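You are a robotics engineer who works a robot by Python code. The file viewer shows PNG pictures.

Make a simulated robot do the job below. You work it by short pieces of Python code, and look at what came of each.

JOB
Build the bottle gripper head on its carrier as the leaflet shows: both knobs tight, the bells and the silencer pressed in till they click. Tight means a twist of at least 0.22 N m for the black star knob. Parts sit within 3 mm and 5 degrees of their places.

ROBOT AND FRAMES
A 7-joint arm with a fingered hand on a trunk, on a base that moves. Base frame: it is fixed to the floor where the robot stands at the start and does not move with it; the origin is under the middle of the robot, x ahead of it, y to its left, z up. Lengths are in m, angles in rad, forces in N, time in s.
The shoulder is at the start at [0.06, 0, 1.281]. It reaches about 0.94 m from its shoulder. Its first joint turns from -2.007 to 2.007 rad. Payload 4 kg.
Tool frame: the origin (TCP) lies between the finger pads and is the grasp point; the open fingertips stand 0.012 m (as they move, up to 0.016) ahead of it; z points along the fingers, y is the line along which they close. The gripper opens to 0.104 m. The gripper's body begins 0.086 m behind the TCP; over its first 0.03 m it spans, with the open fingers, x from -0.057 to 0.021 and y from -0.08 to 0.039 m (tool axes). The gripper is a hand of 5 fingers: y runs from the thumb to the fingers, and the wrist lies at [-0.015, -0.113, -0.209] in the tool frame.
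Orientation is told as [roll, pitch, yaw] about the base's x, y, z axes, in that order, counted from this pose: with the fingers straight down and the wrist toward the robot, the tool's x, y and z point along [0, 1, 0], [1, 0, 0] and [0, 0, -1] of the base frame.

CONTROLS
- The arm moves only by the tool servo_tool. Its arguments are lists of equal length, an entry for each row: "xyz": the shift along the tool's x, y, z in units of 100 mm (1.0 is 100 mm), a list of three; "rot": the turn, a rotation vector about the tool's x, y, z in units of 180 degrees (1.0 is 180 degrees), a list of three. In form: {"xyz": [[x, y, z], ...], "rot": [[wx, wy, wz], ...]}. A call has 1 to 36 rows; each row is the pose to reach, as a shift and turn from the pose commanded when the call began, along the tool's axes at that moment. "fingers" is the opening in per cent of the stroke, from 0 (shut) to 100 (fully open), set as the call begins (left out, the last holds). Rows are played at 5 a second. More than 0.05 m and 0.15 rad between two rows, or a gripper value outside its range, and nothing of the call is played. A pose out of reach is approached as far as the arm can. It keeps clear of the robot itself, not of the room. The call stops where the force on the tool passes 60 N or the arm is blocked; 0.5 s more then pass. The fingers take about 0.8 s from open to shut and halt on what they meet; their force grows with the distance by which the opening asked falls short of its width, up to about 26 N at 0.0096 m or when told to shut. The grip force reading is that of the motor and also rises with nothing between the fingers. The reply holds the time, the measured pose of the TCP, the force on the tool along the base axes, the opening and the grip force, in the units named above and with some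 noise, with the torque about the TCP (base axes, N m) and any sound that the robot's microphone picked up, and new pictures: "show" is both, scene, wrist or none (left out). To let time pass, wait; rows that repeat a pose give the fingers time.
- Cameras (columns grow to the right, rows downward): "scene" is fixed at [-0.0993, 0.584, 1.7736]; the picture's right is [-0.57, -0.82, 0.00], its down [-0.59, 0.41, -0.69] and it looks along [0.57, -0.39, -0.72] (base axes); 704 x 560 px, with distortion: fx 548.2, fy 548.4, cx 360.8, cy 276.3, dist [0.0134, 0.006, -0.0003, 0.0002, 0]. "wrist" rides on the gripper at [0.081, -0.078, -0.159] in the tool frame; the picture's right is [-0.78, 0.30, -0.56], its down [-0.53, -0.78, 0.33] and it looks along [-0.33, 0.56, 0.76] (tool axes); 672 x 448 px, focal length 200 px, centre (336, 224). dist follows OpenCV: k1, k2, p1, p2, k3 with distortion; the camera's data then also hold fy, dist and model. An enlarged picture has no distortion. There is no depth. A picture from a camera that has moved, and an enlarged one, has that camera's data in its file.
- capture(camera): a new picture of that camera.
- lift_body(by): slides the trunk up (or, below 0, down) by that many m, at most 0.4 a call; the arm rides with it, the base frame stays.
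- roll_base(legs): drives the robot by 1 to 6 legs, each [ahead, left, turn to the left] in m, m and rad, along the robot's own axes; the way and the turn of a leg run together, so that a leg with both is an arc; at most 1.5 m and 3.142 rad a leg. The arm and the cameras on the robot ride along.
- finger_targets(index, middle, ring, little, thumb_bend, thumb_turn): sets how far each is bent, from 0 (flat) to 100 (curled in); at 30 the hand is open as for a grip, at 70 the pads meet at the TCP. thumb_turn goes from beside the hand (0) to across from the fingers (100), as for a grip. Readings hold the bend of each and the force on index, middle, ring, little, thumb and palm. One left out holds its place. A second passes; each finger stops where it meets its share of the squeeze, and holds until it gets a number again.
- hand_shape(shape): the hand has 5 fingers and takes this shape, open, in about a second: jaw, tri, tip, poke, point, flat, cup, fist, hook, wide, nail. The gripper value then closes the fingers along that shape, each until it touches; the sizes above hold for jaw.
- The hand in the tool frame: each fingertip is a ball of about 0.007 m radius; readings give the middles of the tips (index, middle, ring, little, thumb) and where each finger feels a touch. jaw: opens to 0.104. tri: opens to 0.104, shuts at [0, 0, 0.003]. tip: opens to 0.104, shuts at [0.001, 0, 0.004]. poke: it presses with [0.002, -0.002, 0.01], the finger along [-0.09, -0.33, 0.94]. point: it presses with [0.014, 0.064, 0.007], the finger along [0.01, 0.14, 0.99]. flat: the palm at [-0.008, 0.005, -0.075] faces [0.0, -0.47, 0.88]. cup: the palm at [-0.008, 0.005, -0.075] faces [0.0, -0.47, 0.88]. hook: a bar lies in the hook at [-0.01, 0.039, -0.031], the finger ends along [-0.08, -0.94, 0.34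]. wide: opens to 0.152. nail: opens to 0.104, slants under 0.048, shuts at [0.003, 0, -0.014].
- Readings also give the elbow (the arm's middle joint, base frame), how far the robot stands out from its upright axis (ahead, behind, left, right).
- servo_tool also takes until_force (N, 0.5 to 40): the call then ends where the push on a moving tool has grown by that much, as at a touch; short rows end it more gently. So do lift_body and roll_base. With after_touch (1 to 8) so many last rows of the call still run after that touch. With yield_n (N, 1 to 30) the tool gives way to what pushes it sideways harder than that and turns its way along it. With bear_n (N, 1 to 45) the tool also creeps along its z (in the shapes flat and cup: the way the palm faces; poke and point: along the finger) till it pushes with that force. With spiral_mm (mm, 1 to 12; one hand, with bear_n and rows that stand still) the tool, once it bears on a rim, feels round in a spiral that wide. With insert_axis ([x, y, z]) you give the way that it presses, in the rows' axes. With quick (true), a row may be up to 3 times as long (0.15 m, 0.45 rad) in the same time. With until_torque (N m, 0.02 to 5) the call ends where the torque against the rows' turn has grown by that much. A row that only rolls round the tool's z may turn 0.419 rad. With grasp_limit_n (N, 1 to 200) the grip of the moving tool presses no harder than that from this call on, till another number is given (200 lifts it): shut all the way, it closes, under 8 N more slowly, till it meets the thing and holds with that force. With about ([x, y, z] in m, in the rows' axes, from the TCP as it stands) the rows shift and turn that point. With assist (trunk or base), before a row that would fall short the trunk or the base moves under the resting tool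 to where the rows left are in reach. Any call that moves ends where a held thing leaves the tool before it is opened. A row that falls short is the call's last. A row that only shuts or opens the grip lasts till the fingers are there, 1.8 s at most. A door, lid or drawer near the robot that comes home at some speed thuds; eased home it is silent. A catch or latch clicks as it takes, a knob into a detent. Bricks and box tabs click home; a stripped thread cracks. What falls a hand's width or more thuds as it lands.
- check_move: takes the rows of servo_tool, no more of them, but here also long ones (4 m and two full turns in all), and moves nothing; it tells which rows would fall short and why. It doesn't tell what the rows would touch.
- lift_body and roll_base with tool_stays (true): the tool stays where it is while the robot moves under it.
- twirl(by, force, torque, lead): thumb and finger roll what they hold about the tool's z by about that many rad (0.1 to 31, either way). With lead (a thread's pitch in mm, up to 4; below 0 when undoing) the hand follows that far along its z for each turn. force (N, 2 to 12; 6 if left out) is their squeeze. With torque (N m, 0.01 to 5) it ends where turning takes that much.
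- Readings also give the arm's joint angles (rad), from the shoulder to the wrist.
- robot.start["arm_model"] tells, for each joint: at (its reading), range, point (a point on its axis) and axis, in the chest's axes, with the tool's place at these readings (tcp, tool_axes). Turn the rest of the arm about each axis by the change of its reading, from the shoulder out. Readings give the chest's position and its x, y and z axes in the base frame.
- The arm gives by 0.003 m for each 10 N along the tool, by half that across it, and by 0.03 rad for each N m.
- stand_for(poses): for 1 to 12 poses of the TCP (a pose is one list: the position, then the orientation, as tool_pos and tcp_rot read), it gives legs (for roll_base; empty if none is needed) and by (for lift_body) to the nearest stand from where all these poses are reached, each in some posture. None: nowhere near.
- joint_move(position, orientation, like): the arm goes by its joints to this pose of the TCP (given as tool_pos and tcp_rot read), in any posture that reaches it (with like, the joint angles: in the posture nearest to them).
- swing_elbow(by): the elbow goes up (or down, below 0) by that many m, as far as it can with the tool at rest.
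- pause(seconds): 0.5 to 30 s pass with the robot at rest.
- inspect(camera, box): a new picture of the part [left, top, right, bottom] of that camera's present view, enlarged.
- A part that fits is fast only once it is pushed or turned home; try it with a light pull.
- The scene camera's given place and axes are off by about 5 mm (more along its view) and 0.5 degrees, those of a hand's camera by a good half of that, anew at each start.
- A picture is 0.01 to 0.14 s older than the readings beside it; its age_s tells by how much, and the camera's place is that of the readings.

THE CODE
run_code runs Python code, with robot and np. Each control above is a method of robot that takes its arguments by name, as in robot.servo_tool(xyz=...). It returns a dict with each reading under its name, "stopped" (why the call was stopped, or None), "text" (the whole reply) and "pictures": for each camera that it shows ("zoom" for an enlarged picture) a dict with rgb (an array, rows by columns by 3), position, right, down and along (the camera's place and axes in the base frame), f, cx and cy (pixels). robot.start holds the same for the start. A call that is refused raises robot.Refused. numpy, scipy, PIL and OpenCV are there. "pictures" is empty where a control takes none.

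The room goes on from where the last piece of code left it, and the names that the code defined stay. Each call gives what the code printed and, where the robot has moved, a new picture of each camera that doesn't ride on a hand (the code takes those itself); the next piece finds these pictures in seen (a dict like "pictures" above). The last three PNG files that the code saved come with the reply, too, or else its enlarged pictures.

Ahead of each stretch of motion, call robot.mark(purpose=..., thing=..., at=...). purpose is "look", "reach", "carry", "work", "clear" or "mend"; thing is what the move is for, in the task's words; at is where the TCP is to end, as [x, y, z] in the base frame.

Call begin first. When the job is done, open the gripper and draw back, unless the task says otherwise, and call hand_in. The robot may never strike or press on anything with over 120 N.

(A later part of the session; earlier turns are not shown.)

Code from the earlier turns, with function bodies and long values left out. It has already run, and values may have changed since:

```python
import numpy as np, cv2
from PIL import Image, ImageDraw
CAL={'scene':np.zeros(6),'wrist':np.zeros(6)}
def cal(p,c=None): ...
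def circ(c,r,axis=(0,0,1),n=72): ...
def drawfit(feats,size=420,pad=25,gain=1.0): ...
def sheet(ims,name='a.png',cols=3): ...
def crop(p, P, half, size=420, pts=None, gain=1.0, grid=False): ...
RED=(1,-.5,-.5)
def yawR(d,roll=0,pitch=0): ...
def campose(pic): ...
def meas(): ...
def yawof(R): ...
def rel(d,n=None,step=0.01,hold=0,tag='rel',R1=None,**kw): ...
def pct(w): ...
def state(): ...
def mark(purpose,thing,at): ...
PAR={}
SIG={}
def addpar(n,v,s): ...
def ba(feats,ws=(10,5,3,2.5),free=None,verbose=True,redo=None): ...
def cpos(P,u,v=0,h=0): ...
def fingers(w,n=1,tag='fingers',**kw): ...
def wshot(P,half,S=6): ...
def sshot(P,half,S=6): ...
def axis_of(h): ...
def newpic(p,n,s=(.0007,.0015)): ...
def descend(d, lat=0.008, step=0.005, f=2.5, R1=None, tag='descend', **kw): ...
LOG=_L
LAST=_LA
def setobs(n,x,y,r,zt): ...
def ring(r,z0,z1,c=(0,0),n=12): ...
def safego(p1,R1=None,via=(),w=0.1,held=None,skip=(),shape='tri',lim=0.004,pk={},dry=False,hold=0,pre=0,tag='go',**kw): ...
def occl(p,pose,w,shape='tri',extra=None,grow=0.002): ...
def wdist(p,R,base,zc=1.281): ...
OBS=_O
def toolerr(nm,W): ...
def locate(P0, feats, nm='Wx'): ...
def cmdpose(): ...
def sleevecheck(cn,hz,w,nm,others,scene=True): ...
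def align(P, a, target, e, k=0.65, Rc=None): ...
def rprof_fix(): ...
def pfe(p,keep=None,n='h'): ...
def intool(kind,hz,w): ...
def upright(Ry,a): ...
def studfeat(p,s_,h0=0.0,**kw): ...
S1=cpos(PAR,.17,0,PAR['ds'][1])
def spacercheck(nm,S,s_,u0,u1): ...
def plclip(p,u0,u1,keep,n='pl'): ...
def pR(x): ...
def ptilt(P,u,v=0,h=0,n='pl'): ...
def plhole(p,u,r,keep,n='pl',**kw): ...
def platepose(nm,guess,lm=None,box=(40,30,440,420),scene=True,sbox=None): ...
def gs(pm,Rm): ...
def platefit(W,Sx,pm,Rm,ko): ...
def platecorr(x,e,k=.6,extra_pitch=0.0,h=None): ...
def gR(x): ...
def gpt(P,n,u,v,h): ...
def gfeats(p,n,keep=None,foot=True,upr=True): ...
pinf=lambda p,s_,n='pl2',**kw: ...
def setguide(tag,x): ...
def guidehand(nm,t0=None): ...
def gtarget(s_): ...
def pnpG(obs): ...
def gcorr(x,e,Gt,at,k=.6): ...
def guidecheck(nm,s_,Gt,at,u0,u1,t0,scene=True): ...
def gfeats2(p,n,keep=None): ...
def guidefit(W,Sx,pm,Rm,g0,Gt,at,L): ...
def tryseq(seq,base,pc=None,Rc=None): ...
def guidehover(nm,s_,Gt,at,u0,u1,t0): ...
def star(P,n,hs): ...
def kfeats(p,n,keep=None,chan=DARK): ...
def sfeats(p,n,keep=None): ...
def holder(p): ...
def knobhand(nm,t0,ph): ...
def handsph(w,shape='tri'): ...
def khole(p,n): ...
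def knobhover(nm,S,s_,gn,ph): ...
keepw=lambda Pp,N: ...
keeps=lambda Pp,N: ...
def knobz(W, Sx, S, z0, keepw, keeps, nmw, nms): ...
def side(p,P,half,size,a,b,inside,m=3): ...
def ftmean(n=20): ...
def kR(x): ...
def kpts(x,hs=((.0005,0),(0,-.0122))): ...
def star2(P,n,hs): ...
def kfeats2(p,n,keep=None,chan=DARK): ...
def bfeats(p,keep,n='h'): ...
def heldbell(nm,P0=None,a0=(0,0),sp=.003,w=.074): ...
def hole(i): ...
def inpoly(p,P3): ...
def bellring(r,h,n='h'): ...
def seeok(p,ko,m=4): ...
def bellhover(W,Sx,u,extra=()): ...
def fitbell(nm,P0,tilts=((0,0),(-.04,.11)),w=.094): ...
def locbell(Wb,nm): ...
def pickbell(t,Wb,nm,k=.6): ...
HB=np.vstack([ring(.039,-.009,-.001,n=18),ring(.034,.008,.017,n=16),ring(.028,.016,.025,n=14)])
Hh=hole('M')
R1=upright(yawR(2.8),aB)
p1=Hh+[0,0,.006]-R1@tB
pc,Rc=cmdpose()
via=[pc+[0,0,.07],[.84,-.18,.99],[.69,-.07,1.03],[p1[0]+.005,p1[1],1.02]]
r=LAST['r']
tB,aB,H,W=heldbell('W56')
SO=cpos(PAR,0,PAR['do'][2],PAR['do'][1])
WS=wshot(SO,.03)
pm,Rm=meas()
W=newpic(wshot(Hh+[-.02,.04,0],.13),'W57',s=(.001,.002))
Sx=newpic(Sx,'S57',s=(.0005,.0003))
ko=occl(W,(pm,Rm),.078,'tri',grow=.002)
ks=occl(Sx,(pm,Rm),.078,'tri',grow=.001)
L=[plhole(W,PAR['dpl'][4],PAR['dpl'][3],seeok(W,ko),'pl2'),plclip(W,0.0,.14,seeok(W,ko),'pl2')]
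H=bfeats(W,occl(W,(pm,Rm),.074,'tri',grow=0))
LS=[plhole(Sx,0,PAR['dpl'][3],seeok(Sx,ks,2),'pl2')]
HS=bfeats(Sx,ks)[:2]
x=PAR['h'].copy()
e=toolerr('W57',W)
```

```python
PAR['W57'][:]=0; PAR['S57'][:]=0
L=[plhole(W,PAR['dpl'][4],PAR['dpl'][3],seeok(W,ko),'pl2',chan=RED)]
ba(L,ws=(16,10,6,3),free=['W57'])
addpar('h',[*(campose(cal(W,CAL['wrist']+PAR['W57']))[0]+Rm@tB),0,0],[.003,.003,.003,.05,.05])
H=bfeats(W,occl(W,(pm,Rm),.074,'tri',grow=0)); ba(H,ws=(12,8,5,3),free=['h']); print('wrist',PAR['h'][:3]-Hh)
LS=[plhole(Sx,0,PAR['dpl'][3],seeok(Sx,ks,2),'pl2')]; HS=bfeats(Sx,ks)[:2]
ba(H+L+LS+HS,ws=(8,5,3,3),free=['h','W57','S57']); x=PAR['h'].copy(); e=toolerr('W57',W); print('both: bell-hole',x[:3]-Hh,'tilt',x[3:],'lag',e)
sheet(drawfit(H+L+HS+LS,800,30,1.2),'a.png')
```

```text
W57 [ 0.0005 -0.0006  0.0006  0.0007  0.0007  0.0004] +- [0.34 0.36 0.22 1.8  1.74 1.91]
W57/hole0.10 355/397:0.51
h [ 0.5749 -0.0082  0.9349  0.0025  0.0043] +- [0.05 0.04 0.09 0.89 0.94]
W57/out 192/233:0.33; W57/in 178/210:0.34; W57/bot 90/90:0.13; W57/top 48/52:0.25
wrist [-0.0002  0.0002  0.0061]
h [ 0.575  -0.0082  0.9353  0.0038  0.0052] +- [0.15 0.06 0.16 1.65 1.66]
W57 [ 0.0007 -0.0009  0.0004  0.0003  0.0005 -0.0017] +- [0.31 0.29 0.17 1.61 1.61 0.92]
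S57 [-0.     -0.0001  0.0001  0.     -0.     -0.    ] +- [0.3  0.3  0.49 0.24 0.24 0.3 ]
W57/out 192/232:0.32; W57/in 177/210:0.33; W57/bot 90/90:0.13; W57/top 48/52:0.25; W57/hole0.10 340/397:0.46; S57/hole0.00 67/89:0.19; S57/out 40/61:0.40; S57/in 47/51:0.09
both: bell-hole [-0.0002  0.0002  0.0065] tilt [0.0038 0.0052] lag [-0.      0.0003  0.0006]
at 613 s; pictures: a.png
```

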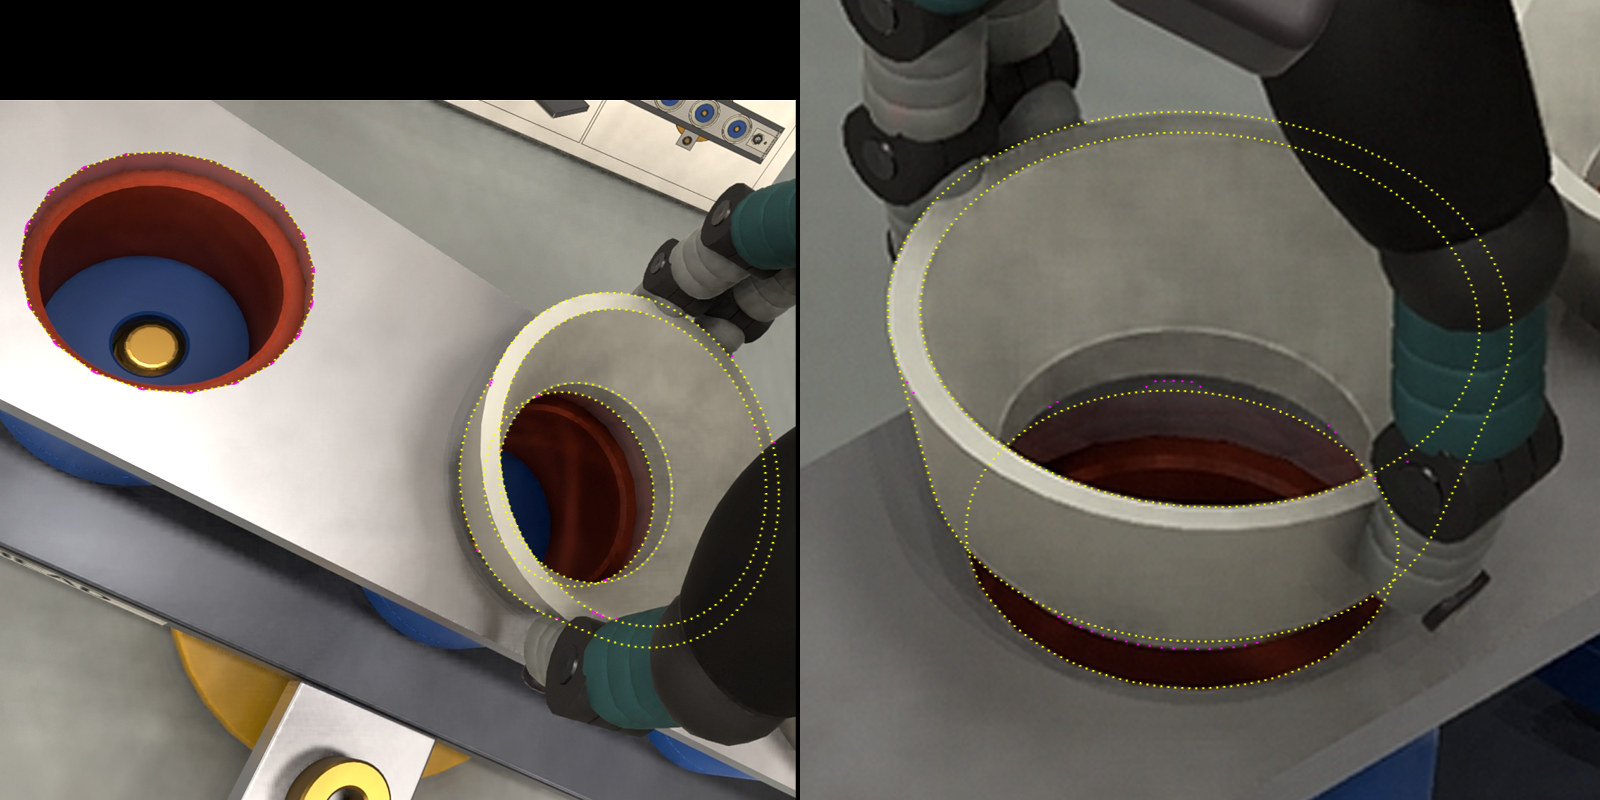

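```python
WS['id']='W57'; W57=W
def seatbell(x,e,Hh,nm):
    d,R1=align(x[:3],axis_of(x),Hh,e,k=.5); d[2]=-(x[2]-Hh[2]+.0085); z0=LOG[-1][3][2]-(x[2]-Hh[2]-e[2]*.5)
    r=descend(d,lat=.004,step=.002,f=3,R1=R1)
    t,a,H,W=fitbell(nm,Hh-[0,0,.0066],tilts=((0,0),),w=.074); dz=LOG[-1][3][2]-z0; print('depth by cmd',dz,'by picture',PAR['h'][2]-Hh[2],'tilt',PAR['h'][3:])
    if PAR['h'][2]-Hh[2]<-.005 and np.hypot(*PAR['h'][3:])<.03:
        pc,Rc=cmdpose(); mark('work','bell',pc-[0,0,.001])
        r=rel([0,0,-.0065],n=6,until_force=12,tag='press'); print(r['finger forces'])
    return r
Sa=Sx; r=seatbell(x,e,Hh,'W58'); state()
Sx2=sshot(Hh+[0,0,.02],.07)
sheet([crop(Sa,Hh+[0,0,.01],.055,800,gain=1.3),crop(Sx2,Hh+[0,0,.01],.055,800,gain=1.3)],'a.png')
```

```text
descend stop= stopped in row 9: the force on the tool changed by as much as was asked; the commanded pos t=615.5 pos=[0.5727, -0.0101, 0.9442] rot=[0.011, -0.004, 0.049] force=[1.1, 0.2, -2.3] torque=[-0.01, 0.01, -0.02] width=0.0646 grip=12.2 {'heard': 'snap'}
cmd [ 0.5734 -0.0094  0.9453] [ 0.71 -0.34  2.8 ] meas [ 0.5728 -0.0094  0.9451] [ 0.61 -0.27  2.59] q [1.299, 1.386, 0.944, 2.356, 0.436, -0.806, -1.583]
h [ 0.575  -0.009   0.9215 -0.0033  0.0052] +- [0.05 0.05 0.09 0.88 0.94]
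W58/out 161/229:0.47; W58/in 176/208:0.33; W58/bot 90/90:0.12; W58/top 51/52:0.22
in tool [0.     0.002  0.0236] [ 0.0159  0.0017 -0.9999]
depth by cmd -0.006700496093412056 by picture -0.007326404709317003 tilt [-0.0033  0.0052]
press stop=  t=617.1 pos=[0.5733, -0.0106, 0.9419] rot=[0.012, -0.007, 0.052] force=[0.0, -1.8, 8.5] torque=[-0.02, -0.08, 0.05] width=0.0637 grip=12.1 
[5.6, 5.5, 0.0, 0.1, 11.0, 0.1]
cmd [ 0.5734 -0.0095  0.9389] [ 0.71 -0.35  2.8 ] meas [ 0.5727 -0.0093  0.9444] [ 0.64 -0.47  2.86] q [1.299, 1.393, 0.939, 2.351, 0.422, -0.806, -1.58]
at 617 s; pictures: scene, a.png
```

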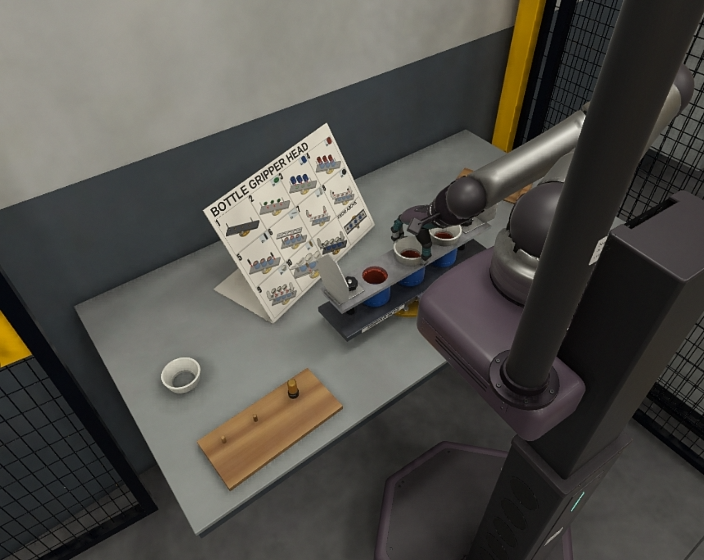

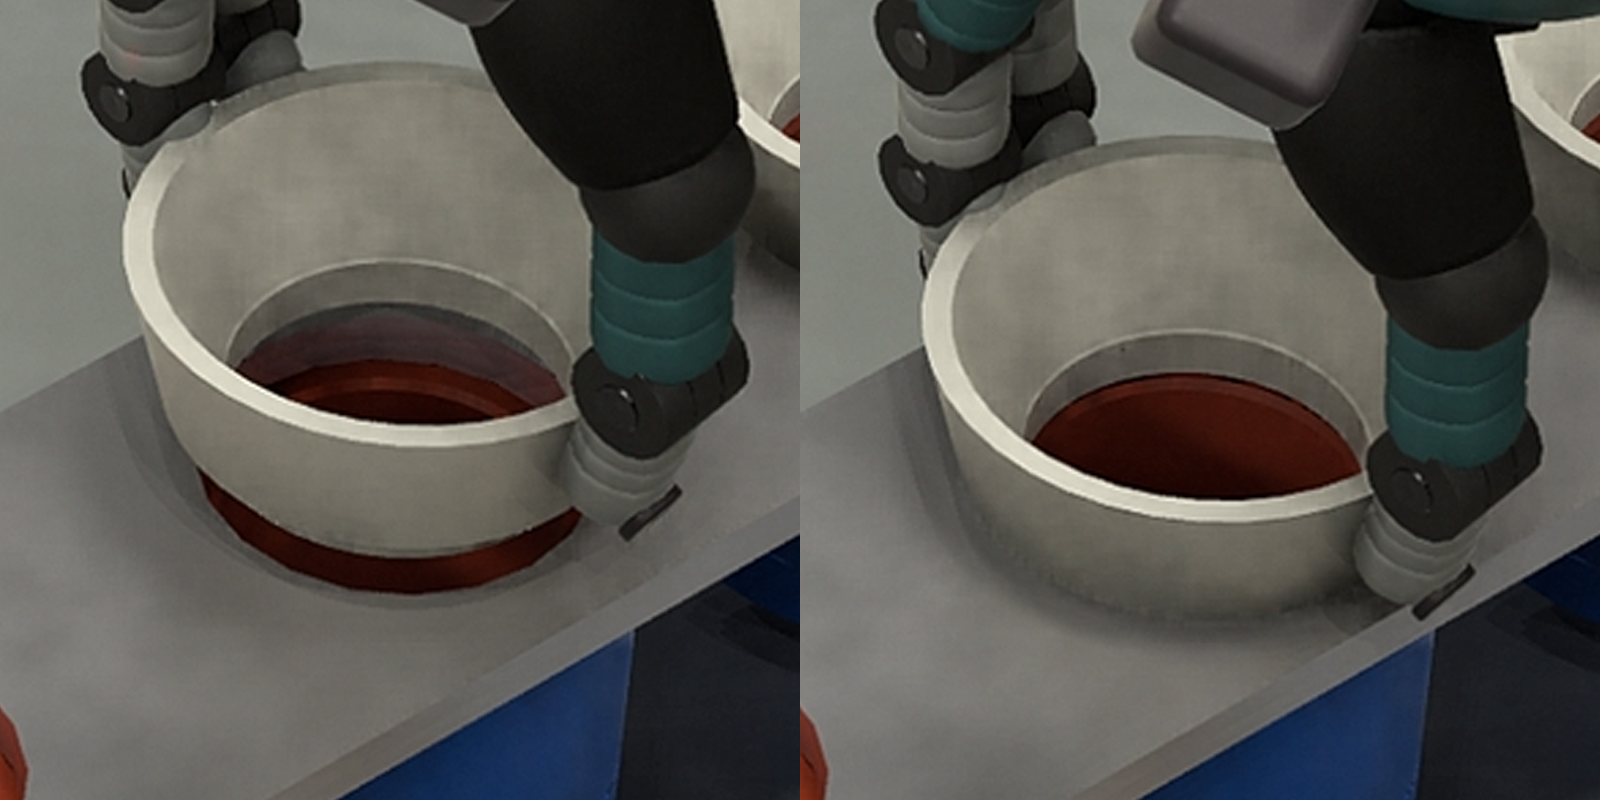

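```python
pc,Rc=cmdpose()
r=rel([0,0,.9458-pc[2]],n=5,hold=2,tag='pull'); print(r['finger forces'])
Sx3=sshot(Hh+[0,0,.02],.07)
sheet([crop(Sx2,Hh+[0,0,.01],.055,800,gain=1.3),crop(Sx3,Hh+[0,0,.01],.055,800,gain=1.3)],'a.png'); state()
setobs('bM',Hh[0],Hh[1],.039,.953)
pc,Rc=cmdpose(); Wb=np.array([*PAR['w1'],PAR['zt'][0]]); Rb=yawR(15)
ph=Wb+[0,0,.056]-Rb@np.array([0,.0008,0])
via=[pc+[0,0,.06],pc+[0,.03,.15],[.58,.22,1.12],[.61,.42,1.07],[ph[0],ph[1],.98]]
sk=('bM','w1')+tuple('pl%d'%i for i in range(10))
ps=safego(ph,Rb,via=via,w=.098,skip=sk,pk=dict(rs=(.1,.8)),dry=True,lim=.01); print(wdist(Wb+[0,0,.024],Rb,(.174,.04,0)))
print(np.array([[*p,yawof(R)] for p,R in ps]).round(3))
```

```text
pull stop=  t=618.6 pos=[0.5736, -0.01, 0.9442] rot=[0.013, -0.005, 0.051] force=[1.1, 0.3, -7.2] torque=[0.02, -0.11, 0.11] width=0.0644 grip=12.2 {'mean force': [0.87, -1.41, -5.62]}
[7.2, 6.0, 0.1, 0.1, 13.3, 0.1]
cmd [ 0.5734 -0.0095  0.9457] [ 0.71 -0.34  2.8 ] meas [ 0.5717 -0.0091  0.9449] [ 0.66 -0.31  2.74] q [1.299, 1.384, 0.941, 2.356, 0.429, -0.803, -1.578]
20 rows; clearance {} | every row is in reach
0.5928236343071115
[[ 0.573 -0.009  0.955  2.799]
 [ 0.573 -0.008  0.981  2.799]
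 [ 0.573 -0.002  1.024  2.799]
 [ 0.574  0.014  1.067  3.397]
 [ 0.575  0.052  1.092  4.214]
 [ 0.576  0.096  1.104  5.197]
 [ 0.578  0.141  1.11   6.306]
 [ 0.58   0.187  1.112  7.5  ]
 [ 0.584  0.233  1.11   8.74 ]
 [ 0.589  0.278  1.104  9.985]
 [ 0.595  0.323  1.094 11.195]
 [ 0.602  0.366  1.082 12.329]
 [ 0.61   0.408  1.065 13.348]
 [ 0.619  0.448  1.044 14.211]
 [ 0.629  0.483  1.017 14.878]
 [ 0.636  0.508  0.98  15.   ]
 [ 0.64   0.522  0.936 15.   ]
 [ 0.642  0.528  0.894 15.   ]
 [ 0.643  0.529  0.867 15.   ]
 [ 0.643  0.529  0.858 15.   ]]
at 619 s; pictures: scene, a.png
```

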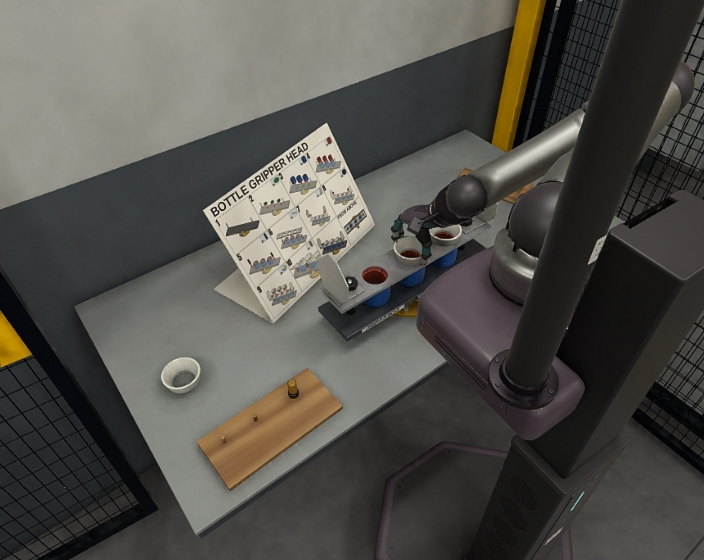

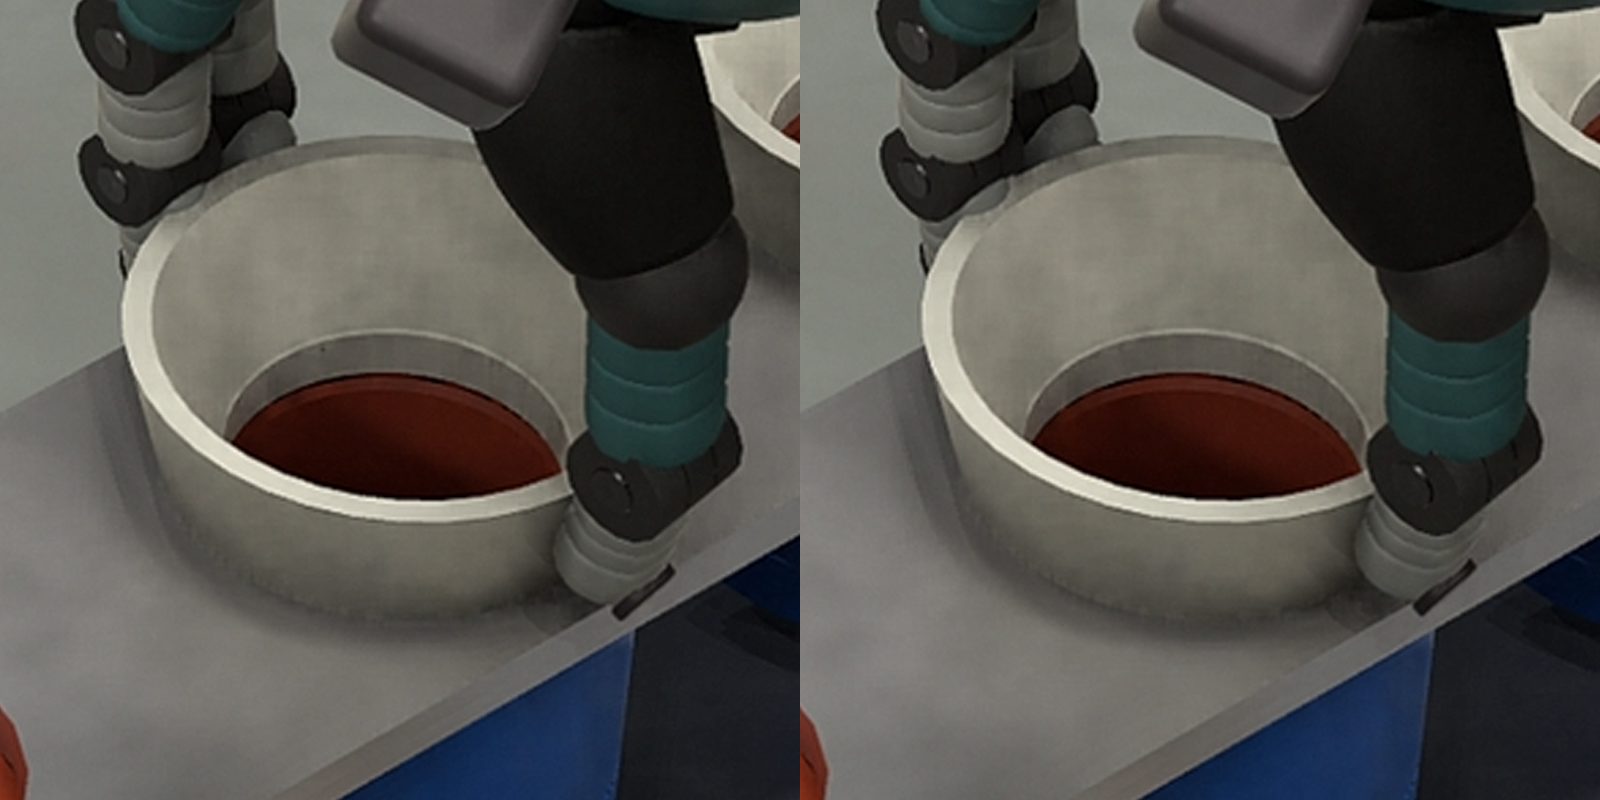

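```python
mark('clear','bell',pc)
r=rel([0,0,-.002],n=1,hold=1,fingers=pct(.098),tag='open'); assert r['gripper_width']>.088 and 'heard' not in r
pc,Rc=cmdpose(); via=[pc+[0,0,.06],pc+[0,.03,.15],[.58,.22,1.12],[.61,.42,1.07],[ph[0],ph[1],.98]]
mark('reach','bell',Wb+[0,0,.024])
safego(ph,Rb,via=via,w=.098,skip=sk,pk=dict(rs=(.1,.8)),lim=.01)
t,H=locbell(Wb,'W59'); Sx3=sshot(Hh+[0,0,.02],.07)
sheet(drawfit(H,800,60,1.3)+[crop(Sx3,Hh+[0,0,.01],.055,800,gain=1.3)],'a.png')
```

```text
open stop=  t=619.7 pos=[0.5725, -0.0091, 0.9438] rot=[0.012, -0.003, 0.048] force=[-1.0, -0.1, -0.5] torque=[0.01, -0.03, -0.02] width=0.0947 grip=0.0 
20 rows; clearance {} | every row is in reach
go stop=  t=625.1 pos=[0.6434, 0.5305, 0.8568] rot=[-0.002, 0.004, 0.262] force=[0.1, -0.2, 0.4] torque=[-0.01, 0.0, 0.01] width=0.094 grip=0.0 
   elbow [0.5418, 0.1985, 1.2703] q [-0.482, 1.592, 0.911, 1.189, 1.035, -0.955, -1.337]
cmd [0.6425 0.5294 0.8579] [ 0.02 -0.01 15.01] meas [0.6428 0.5305 0.8566] [-0.15  0.2  14.83] q [-0.482, 1.592, 0.911, 1.189, 1.035, -0.955, -1.337]
h [ 0.6436  0.5285  0.8014 -0.0039  0.0029] +- [0.05 0.04 0.1  0.91 0.95]
W59/out 252/290:0.28; W59/in 241/264:0.24; W59/bot 79/79:0.18; W59/top 46/50:0.33
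in tool [-0.002   0.0005  0.0552] by cmd [0.     0.0009 0.0561]
at 625 s; pictures: scene, a.png
```

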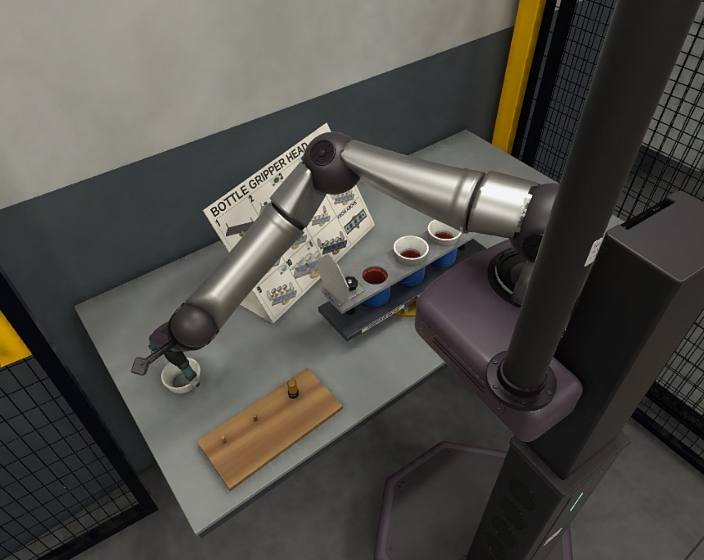

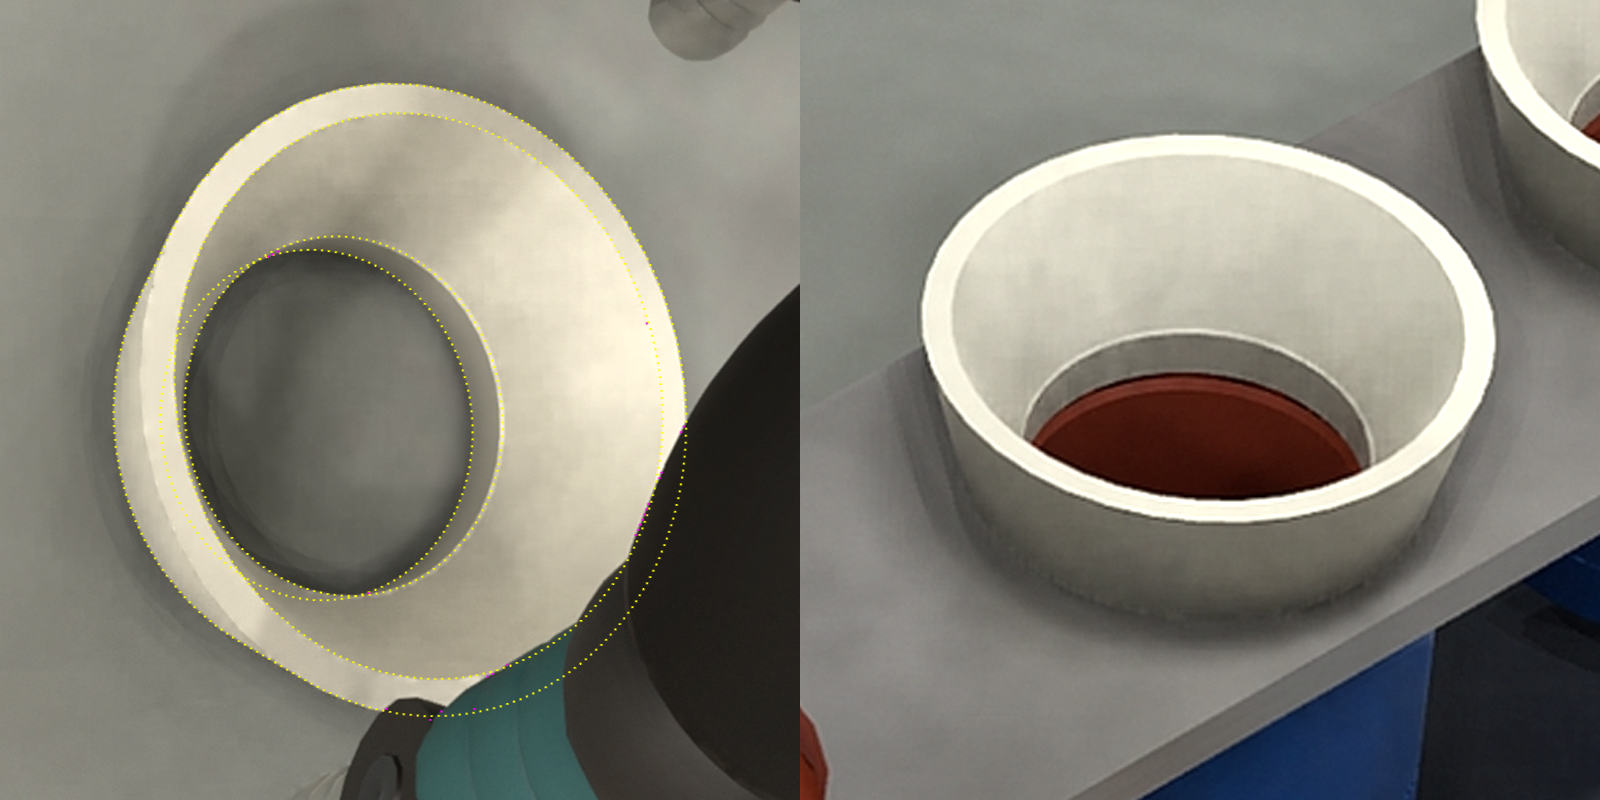

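```python
tB,aB=pickbell(t,Wb,'W60')
```

```text
descend stop=  t=627.1 pos=[0.644, 0.5276, 0.8264] rot=[-0.002, 0.004, 0.262] force=[0.4, 0.6, 0.4] torque=[0.02, 0.01, 0.01] width=0.0939 grip=0.1 
cmd [0.643  0.5276 0.8259] [ 0.02  0.01 15.01] meas [0.6433 0.5273 0.8266] [-0.12  0.21 14.89] q [-0.492, 1.658, 0.901, 1.138, 0.988, -0.93, -1.319]
h [ 0.6436  0.5287  0.8017 -0.0044  0.0037] +- [0.06 0.03 0.09 0.9  0.97]
W60/out 224/259:0.35; W60/in 220/256:0.31; W60/bot 87/87:0.16; W60/top 48/55:0.38
in tool [0.0013 0.0008 0.0249] [ 0.0026 -0.007  -1.    ]
grip stop=  t=628.7 pos=[0.6446, 0.5285, 0.8255] rot=[-0.002, 0.004, 0.262] force=[0.4, -0.3, 0.5] torque=[0.0, 0.01, 0.0] width=0.0727 grip=10.4 {'mean force': [0.16, -0.02, 0.12]}
Traceback (most recent call last):
  File "code181", line 1, in <module>
    tB,aB=pickbell(t,Wb,'W60')
          ~~~~~~~~^^^^^^^^^^^^
  File "code173", line 8, in pickbell
    r=rel(d,n=1,hold=4,fingers=0,grasp_limit_n=12,tag='grip'); print(d,r['fingertips'],r['finger forces'],r['touch'])
                                                                                                          ~^^^^^^^^^
KeyError: 'touch'
at 629 s; pictures: scene, 2786_zoom.png, 2787_zoom.png, 2788_zoom.png
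```

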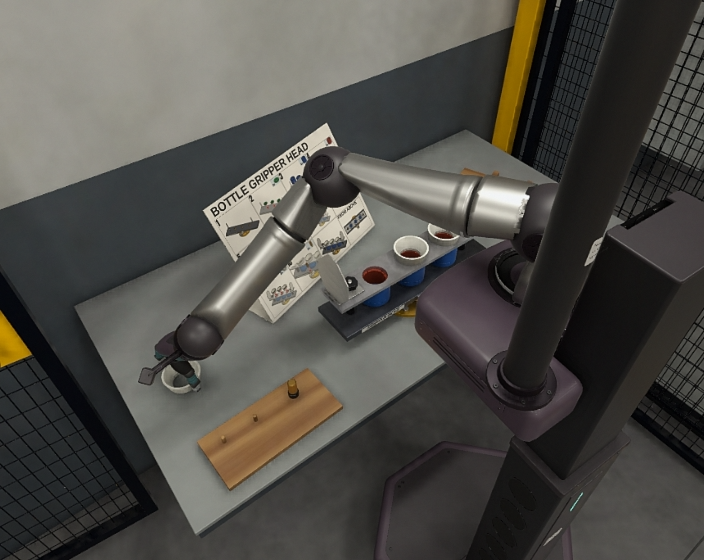

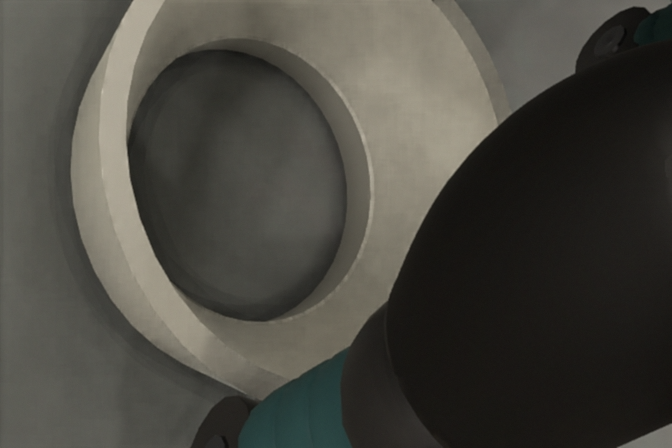

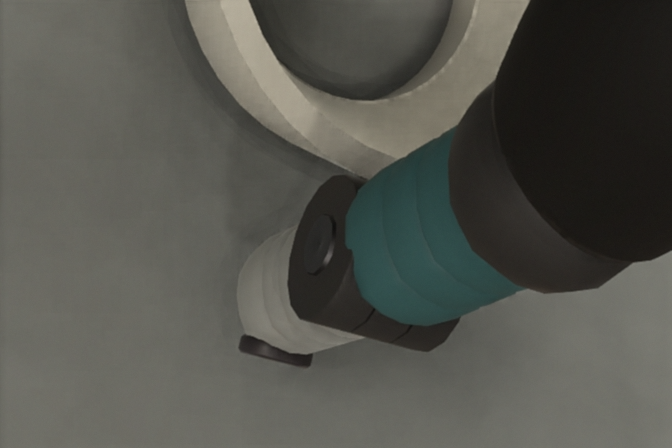

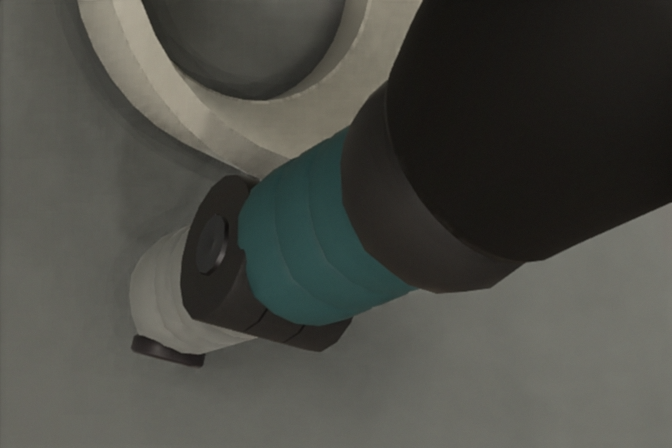

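```python
print(LAST['r']['fingertips'],LAST['r']['finger forces'])
r=fingers(0,n=2,grasp_limit_n=12); print(r.get('touch'))
tB,aB,H,W=fitbell('W61',Wb,tilts=((0,0),),w=.074); sheet(drawfit(H,800,150,1.3),'a.png')
```

```text
[[0.0084, 0.0428, 0.0041], [-0.0087, 0.042, 0.0045], [-0.0249, -0.007, -0.0558], [-0.0363, -0.0082, -0.0614], [0.0002, -0.0447, 0.0025]] [0.2, 0.0, 0.0, 0.0, 0.3, 0.0]
fingers stop=  t=629.6 pos=[0.6446, 0.5285, 0.8255] rot=[-0.002, 0.004, 0.262] force=[0.0, 0.6, -0.2] torque=[0.0, -0.01, -0.03] width=0.0665 grip=11.5 {'mean force': [-0.02, -0.1, 0.23]}
   tips [[0.009, 0.0389, 0.0038], [-0.0071, 0.0399, 0.004], [-0.0244, -0.007, -0.0624], [-0.0353, -0.0066, -0.0689], [-0.0002, -0.0407, 0.0026]] [5.5, 6.3, 0.0, 0.0, 11.2, 0.1]
[[0.0082, 0.0366, 0.0007], [-0.0073, 0.0348, 0.0029], None, None, [0.0015, -0.0369, -0.0041]]
cmd [0.6427 0.5287 0.8247] [ 0.    0.01 15.01] meas [0.6422 0.5288 0.8246] [-0.17  0.27 14.86] q [-0.496, 1.662, 0.901, 1.134, 0.988, -0.929, -1.319]
h [0.6428 0.5294 0.8017 0.0066 0.0054] +- [0.06 0.04 0.09 0.86 0.96]
W61/out 197/226:0.27; W61/in 178/205:0.35; W61/bot 88/88:0.18; W61/top 46/56:0.41
in tool [0.0005 0.0008 0.0228] [ 0.0006  0.003  -1.    ]
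at 630 s; pictures: scene, a.png
```

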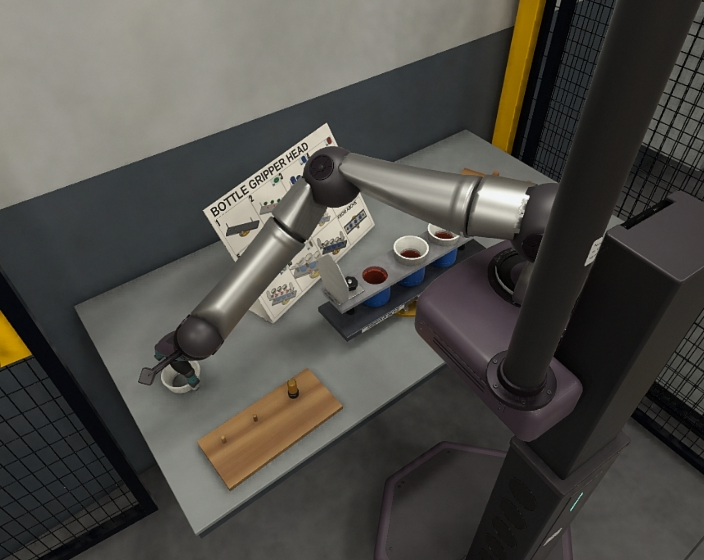

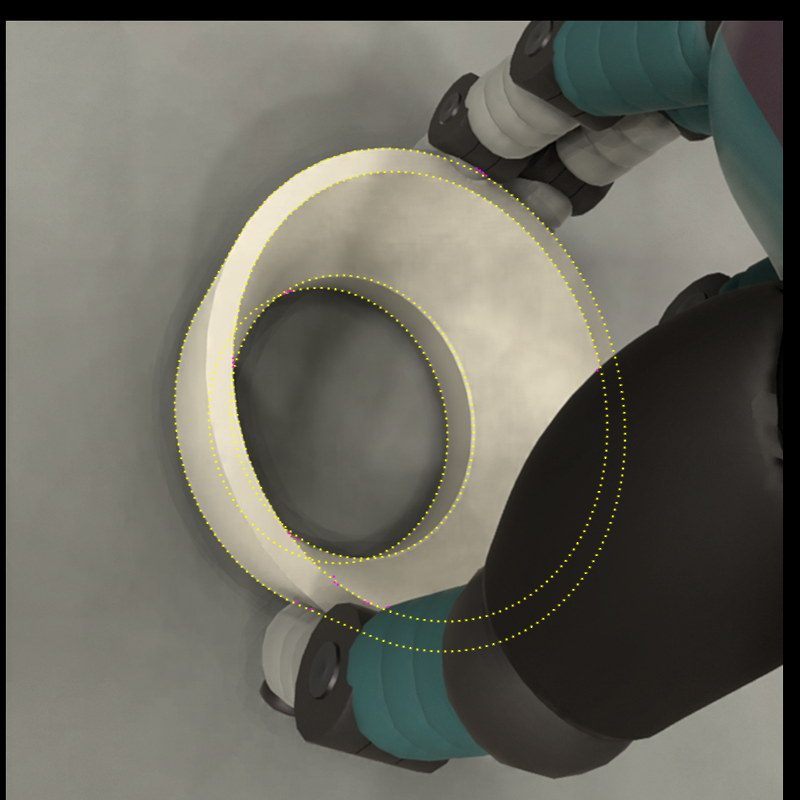

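```python
OBS.pop('w1',None)
Hh=hole('L'); R1=upright(yawR(2.8),aB); p1=Hh+[0,0,.006]-R1@tB; pc,Rc=cmdpose()
via=[pc+[0,0,.09],[.62,.45,1.06],[.585,.27,1.125],[p1[0],p1[1]+.03,1.115],[p1[0],p1[1],1.03]]
mark('carry','bell',Hh+[0,0,.015])
safego(p1,R1,via=via,w=.078,held=HB,skip=tuple('pl%d'%i for i in range(10)),pk=dict(acc=.013,rs=(.1,.8)),lim=.008)
r=LAST['r']; print(r['fingertips'],r['finger forces'],r.get('touch'))
tB,aB,H,W=heldbell('W62'); pm,Rm=meas()
W=newpic(wshot(Hh+[-.01,.03,0.01],.12),'W63',s=(.001,.002)); Sx=newpic(sshot(Hh+[0,0,.02],.07),'S63',s=(.0005,.0003))
sheet([crop(W,Hh+[0,0.01,.02],.11,800,gain=1.2),crop(Sx,Hh+[0,0,.02],.065,800,gain=1.3)],'a.png')
```

```text
20 rows; clearance {'k1': (0.015, 19, 37)} | every row is in reach
go stop=  t=634.7 pos=[0.5675, 0.0929, 0.9577] rot=[0.001, 0.0, 0.045] force=[-0.3, -1.2, 0.1] torque=[0.03, -0.01, -0.06] width=0.0657 grip=12.4 
   elbow [0.4583, -0.2076, 1.3744] q [0.817, 1.283, 0.925, 2.412, 0.506, -1.061, -1.164]
[[0.009, 0.0389, 0.0038], [-0.0085, 0.0387, 0.0039], [-0.0248, -0.0049, -0.0661], [-0.0374, -0.0049, -0.0707], [-0.0002, -0.0407, 0.0026]] [5.1, 6.2, 0.0, 0.0, 10.8, 0.0] [[0.0079, 0.0351, 0.0011], [-0.0069, 0.0348, 0.0031], None, None, [0.0012, -0.0361, -0.0033]]
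cmd [0.5692 0.0929 0.9574] [ 0.04 -0.16  2.8 ] meas [0.5669 0.0932 0.9573] [ 0.14 -0.12  2.53] q [0.817, 1.283, 0.925, 2.412, 0.506, -1.061, -1.164]
h [ 0.568   0.0938  0.9348  0.0036 -0.0036] +- [0.05 0.05 0.09 0.89 0.93]
W62/out 186/226:0.32; W62/in 177/205:0.31; W62/bot 90/90:0.21; W62/top 51/55:0.26
in tool [0.0005 0.0011 0.0225] [-0.0014  0.0056 -1.    ]
at 635 s; pictures: scene, a.png
```

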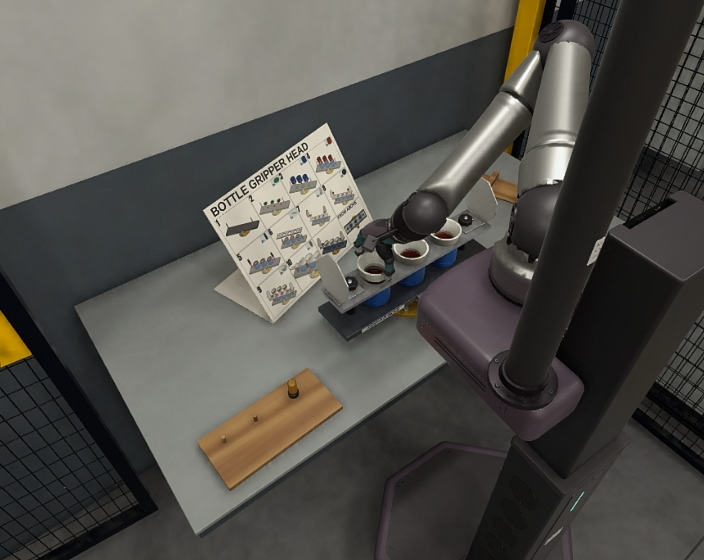

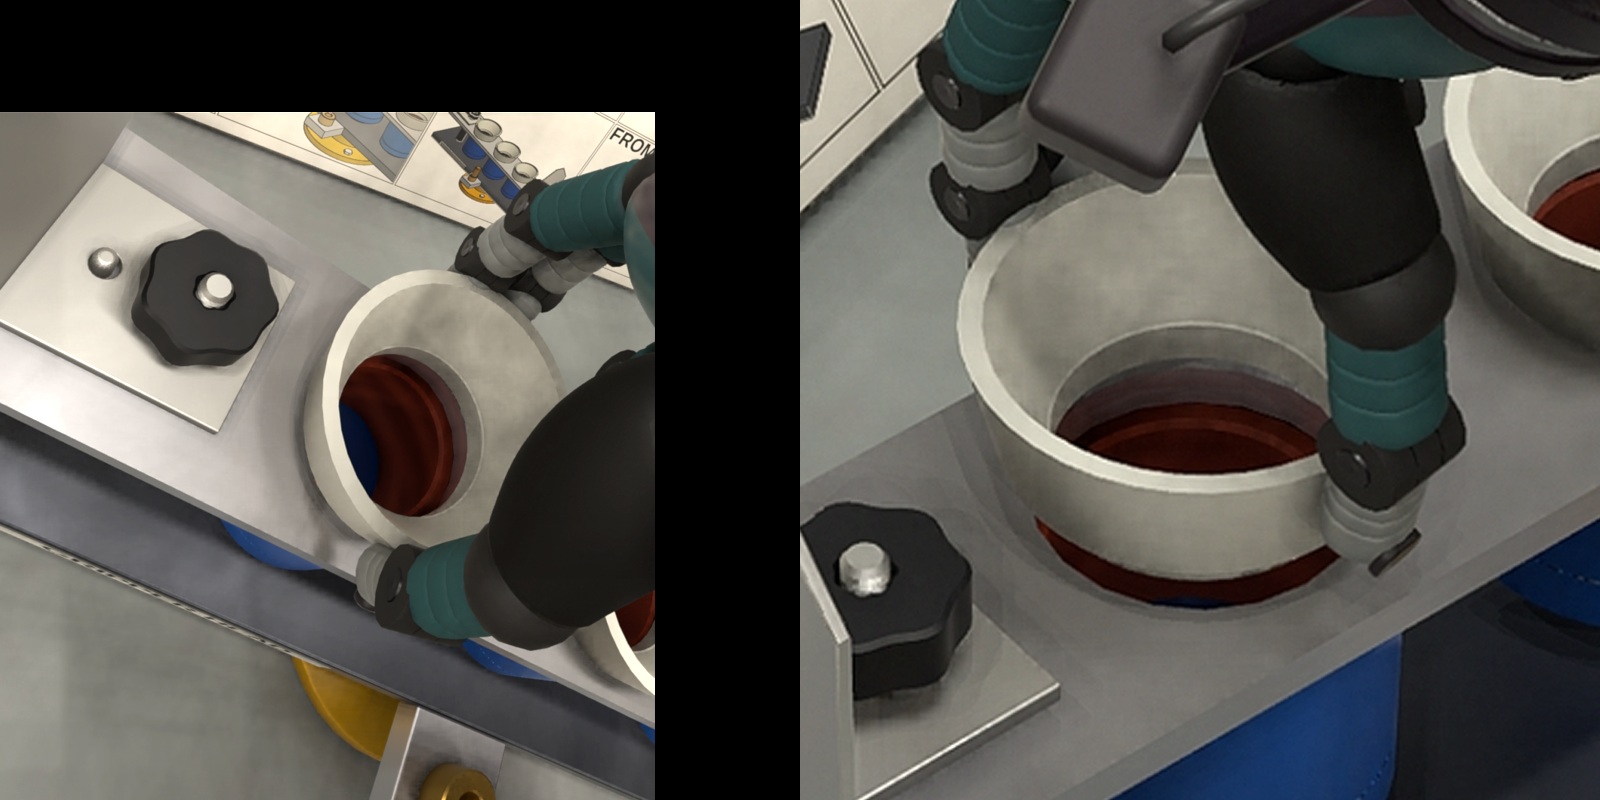

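```python
ko=occl(W,(pm,Rm),.078,'tri',grow=.002); ks=occl(Sx,(pm,Rm),.078,'tri',grow=.001); best=[]
for ph_ in np.arange(0,51.4,8.5):
    PAR['W63'][:]=0; addpar('K',[*S1[:2],.952,0,0,np.radians(ph_)],[.0002,.0002,.0002,.002,.002,.3]); F=kfeats(W,'K'); ba(F,ws=(16,10,6,3),free=['K','W63'],verbose=False)
    best.append(((abs(F[0]['d'])<1.2).sum(),PAR['K'].copy(),PAR['W63'].copy()))
b=max(best,key=lambda b:b[0]); print([int(q[0]) for q in best]); PAR['K'][:]=b[1]; SIG['K'][0][5]=b[1][5]; PAR['W63'][:]=b[2]; L=kfeats(W,'K'); ba(L,ws=(4,3),free=['K','W63'])
addpar('h',[*(campose(cal(W,CAL['wrist']+PAR['W63']))[0]+Rm@tB),0,0],[.003,.003,.003,.05,.05])
H=bfeats(W,occl(W,(pm,Rm),.074,'tri',grow=0)); ba(H,ws=(12,8,5,3),free=['h']); print('wrist',PAR['h'][:3]-Hh)
LS=[plhole(Sx,PAR['dpl'][4],PAR['dpl'][3],seeok(Sx,ks,2),'pl2')]; HS=bfeats(Sx,ks)[:2]
ba(H+L+LS+HS,ws=(8,5,3,3),free=['h','W63','S63']); x=PAR['h'].copy(); e=toolerr('W63',W); print('both: bell-hole',x[:3]-Hh,'tilt',x[3:],'lag',e)
sheet(drawfit(H+L+HS+LS,800,30,1.2),'a.png')
```

```text
[110, 112, 113, 112, 112, 110, 110]
K [ 0.5663  0.1613  0.952   0.0001 -0.0005  0.5875] +- [0.2  0.2  0.2  1.99 1.92 6.38]
W63 [ 0.0002 -0.0012 -0.0004  0.0008  0.0004  0.0001] +- [0.38 0.39 0.29 1.87 1.84 1.96]
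W63/knob 112/112:0.18
h [ 0.569   0.0944  0.9357  0.0027 -0.0037] +- [0.05 0.05 0.09 0.89 0.93]
W63/out 187/232:0.32; W63/in 176/211:0.34; W63/bot 87/90:0.23; W63/top 51/55:0.27
wrist [-0.0011  0.0009  0.0069]
h [ 0.569   0.0945  0.936   0.0046 -0.0027] +- [0.14 0.05 0.16 1.76 1.73]
W63 [ 0.0003 -0.0015 -0.0005  0.0004 -0.     -0.0025] +- [0.31 0.31 0.17 1.73 1.68 1.23]
S63 [0.0001 0.     0.0001 0.     0.     0.    ] +- [0.29 0.29 0.49 0.24 0.25 0.3 ]
W63/out 187/232:0.31; W63/in 176/211:0.33; W63/bot 87/90:0.24; W63/top 50/54:0.31; W63/knob 112/112:0.21; S63/hole0.10 71/81:0.18; S63/out 46/64:0.47; S63/in 50/52:0.10
both: bell-hole [-0.001   0.0009  0.0072] tilt [ 0.0046 -0.0027] lag [-0.0013  0.001   0.001 ]
at 635 s; pictures: a.png
```

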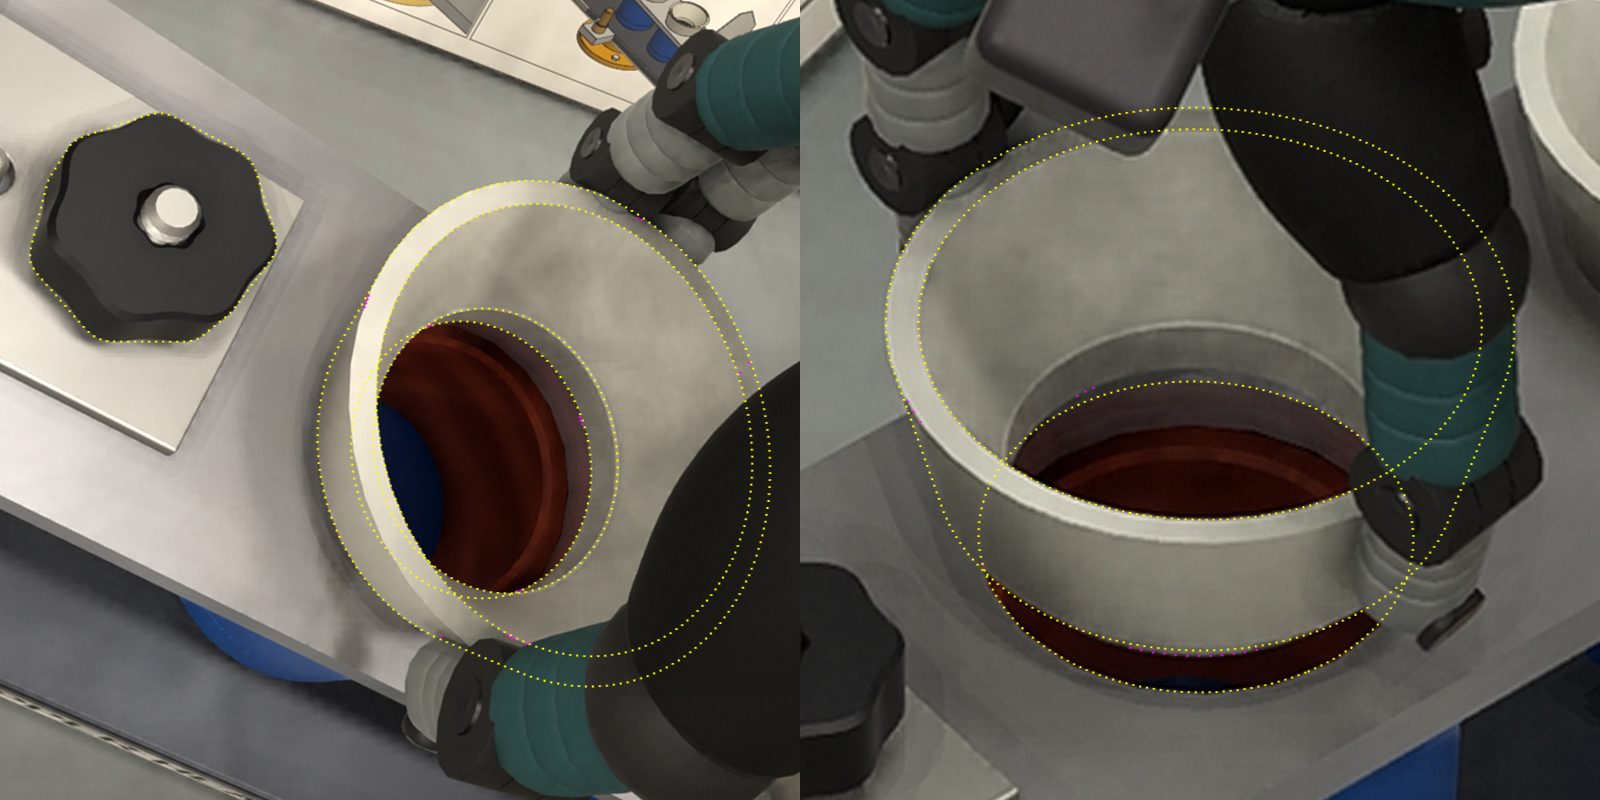

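```python
d,R1=align(x[:3],axis_of(x),Hh,e,k=.45); d[2]=-(x[2]-Hh[2]+.0085); print(d)
r=descend(d,lat=.004,step=.002,f=3,R1=R1); heard=r.get('heard')
t,a,H,W=fitbell('W64',Hh-[0,0,.0066],tilts=((0,0),),w=.074); print('depth',PAR['h'][2]-Hh[2],'tilt',PAR['h'][3:]); zc0=LOG[-1][3][2]
if not heard and PAR['h'][2]-Hh[2]<-.0045 and np.hypot(*PAR['h'][3:])<.03:
    pc,Rc=cmdpose(); mark('work','bell',pc-[0,0,.001])
    r=rel([0,0,-.006],n=6,until_force=11,tag='press'); print(r['finger forces']); state()
Sx2=sshot(Hh+[0,0,.02],.07)
sheet([crop(Sx,Hh+[0,0,.01],.055,800,gain=1.3),crop(Sx2,Hh+[0,0,.01],.055,800,gain=1.3)],'a.png')
```

```text
[ 0.0003 -0.0004 -0.0157]
descend stop= stopped in row 8: the force on the tool changed by as much as was asked; the commanded pos t=636.7 pos=[0.5696, 0.0924, 0.9497] rot=[-0.005, -0.009, 0.047] force=[1.3, 0.8, 0.5] torque=[0.01, 0.04, -0.05] width=0.0653 grip=12.2 
cmd [0.5695 0.0925 0.9502] [-0.14 -0.43  2.8 ] meas [0.5701 0.0933 0.9496] [-0.41 -0.52  2.57] q [0.805, 1.304, 0.899, 2.398, 0.471, -1.073, -1.154]
h [ 0.5741  0.0901  0.9187 -0.0412  0.0822] +- [0.08 0.08 0.15 1.57 1.39]
W64/out 72/220:1.25; W64/in 29/212:1.68; W64/bot 49/86:0.53; W64/top 19/55:1.29
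in tool [-0.0031  0.0036  0.0309] [ 0.0765 -0.0284 -0.9967]
depth -0.010022444262146935 tilt [-0.0412  0.0822]
at 637 s; pictures: scene, a.png
```

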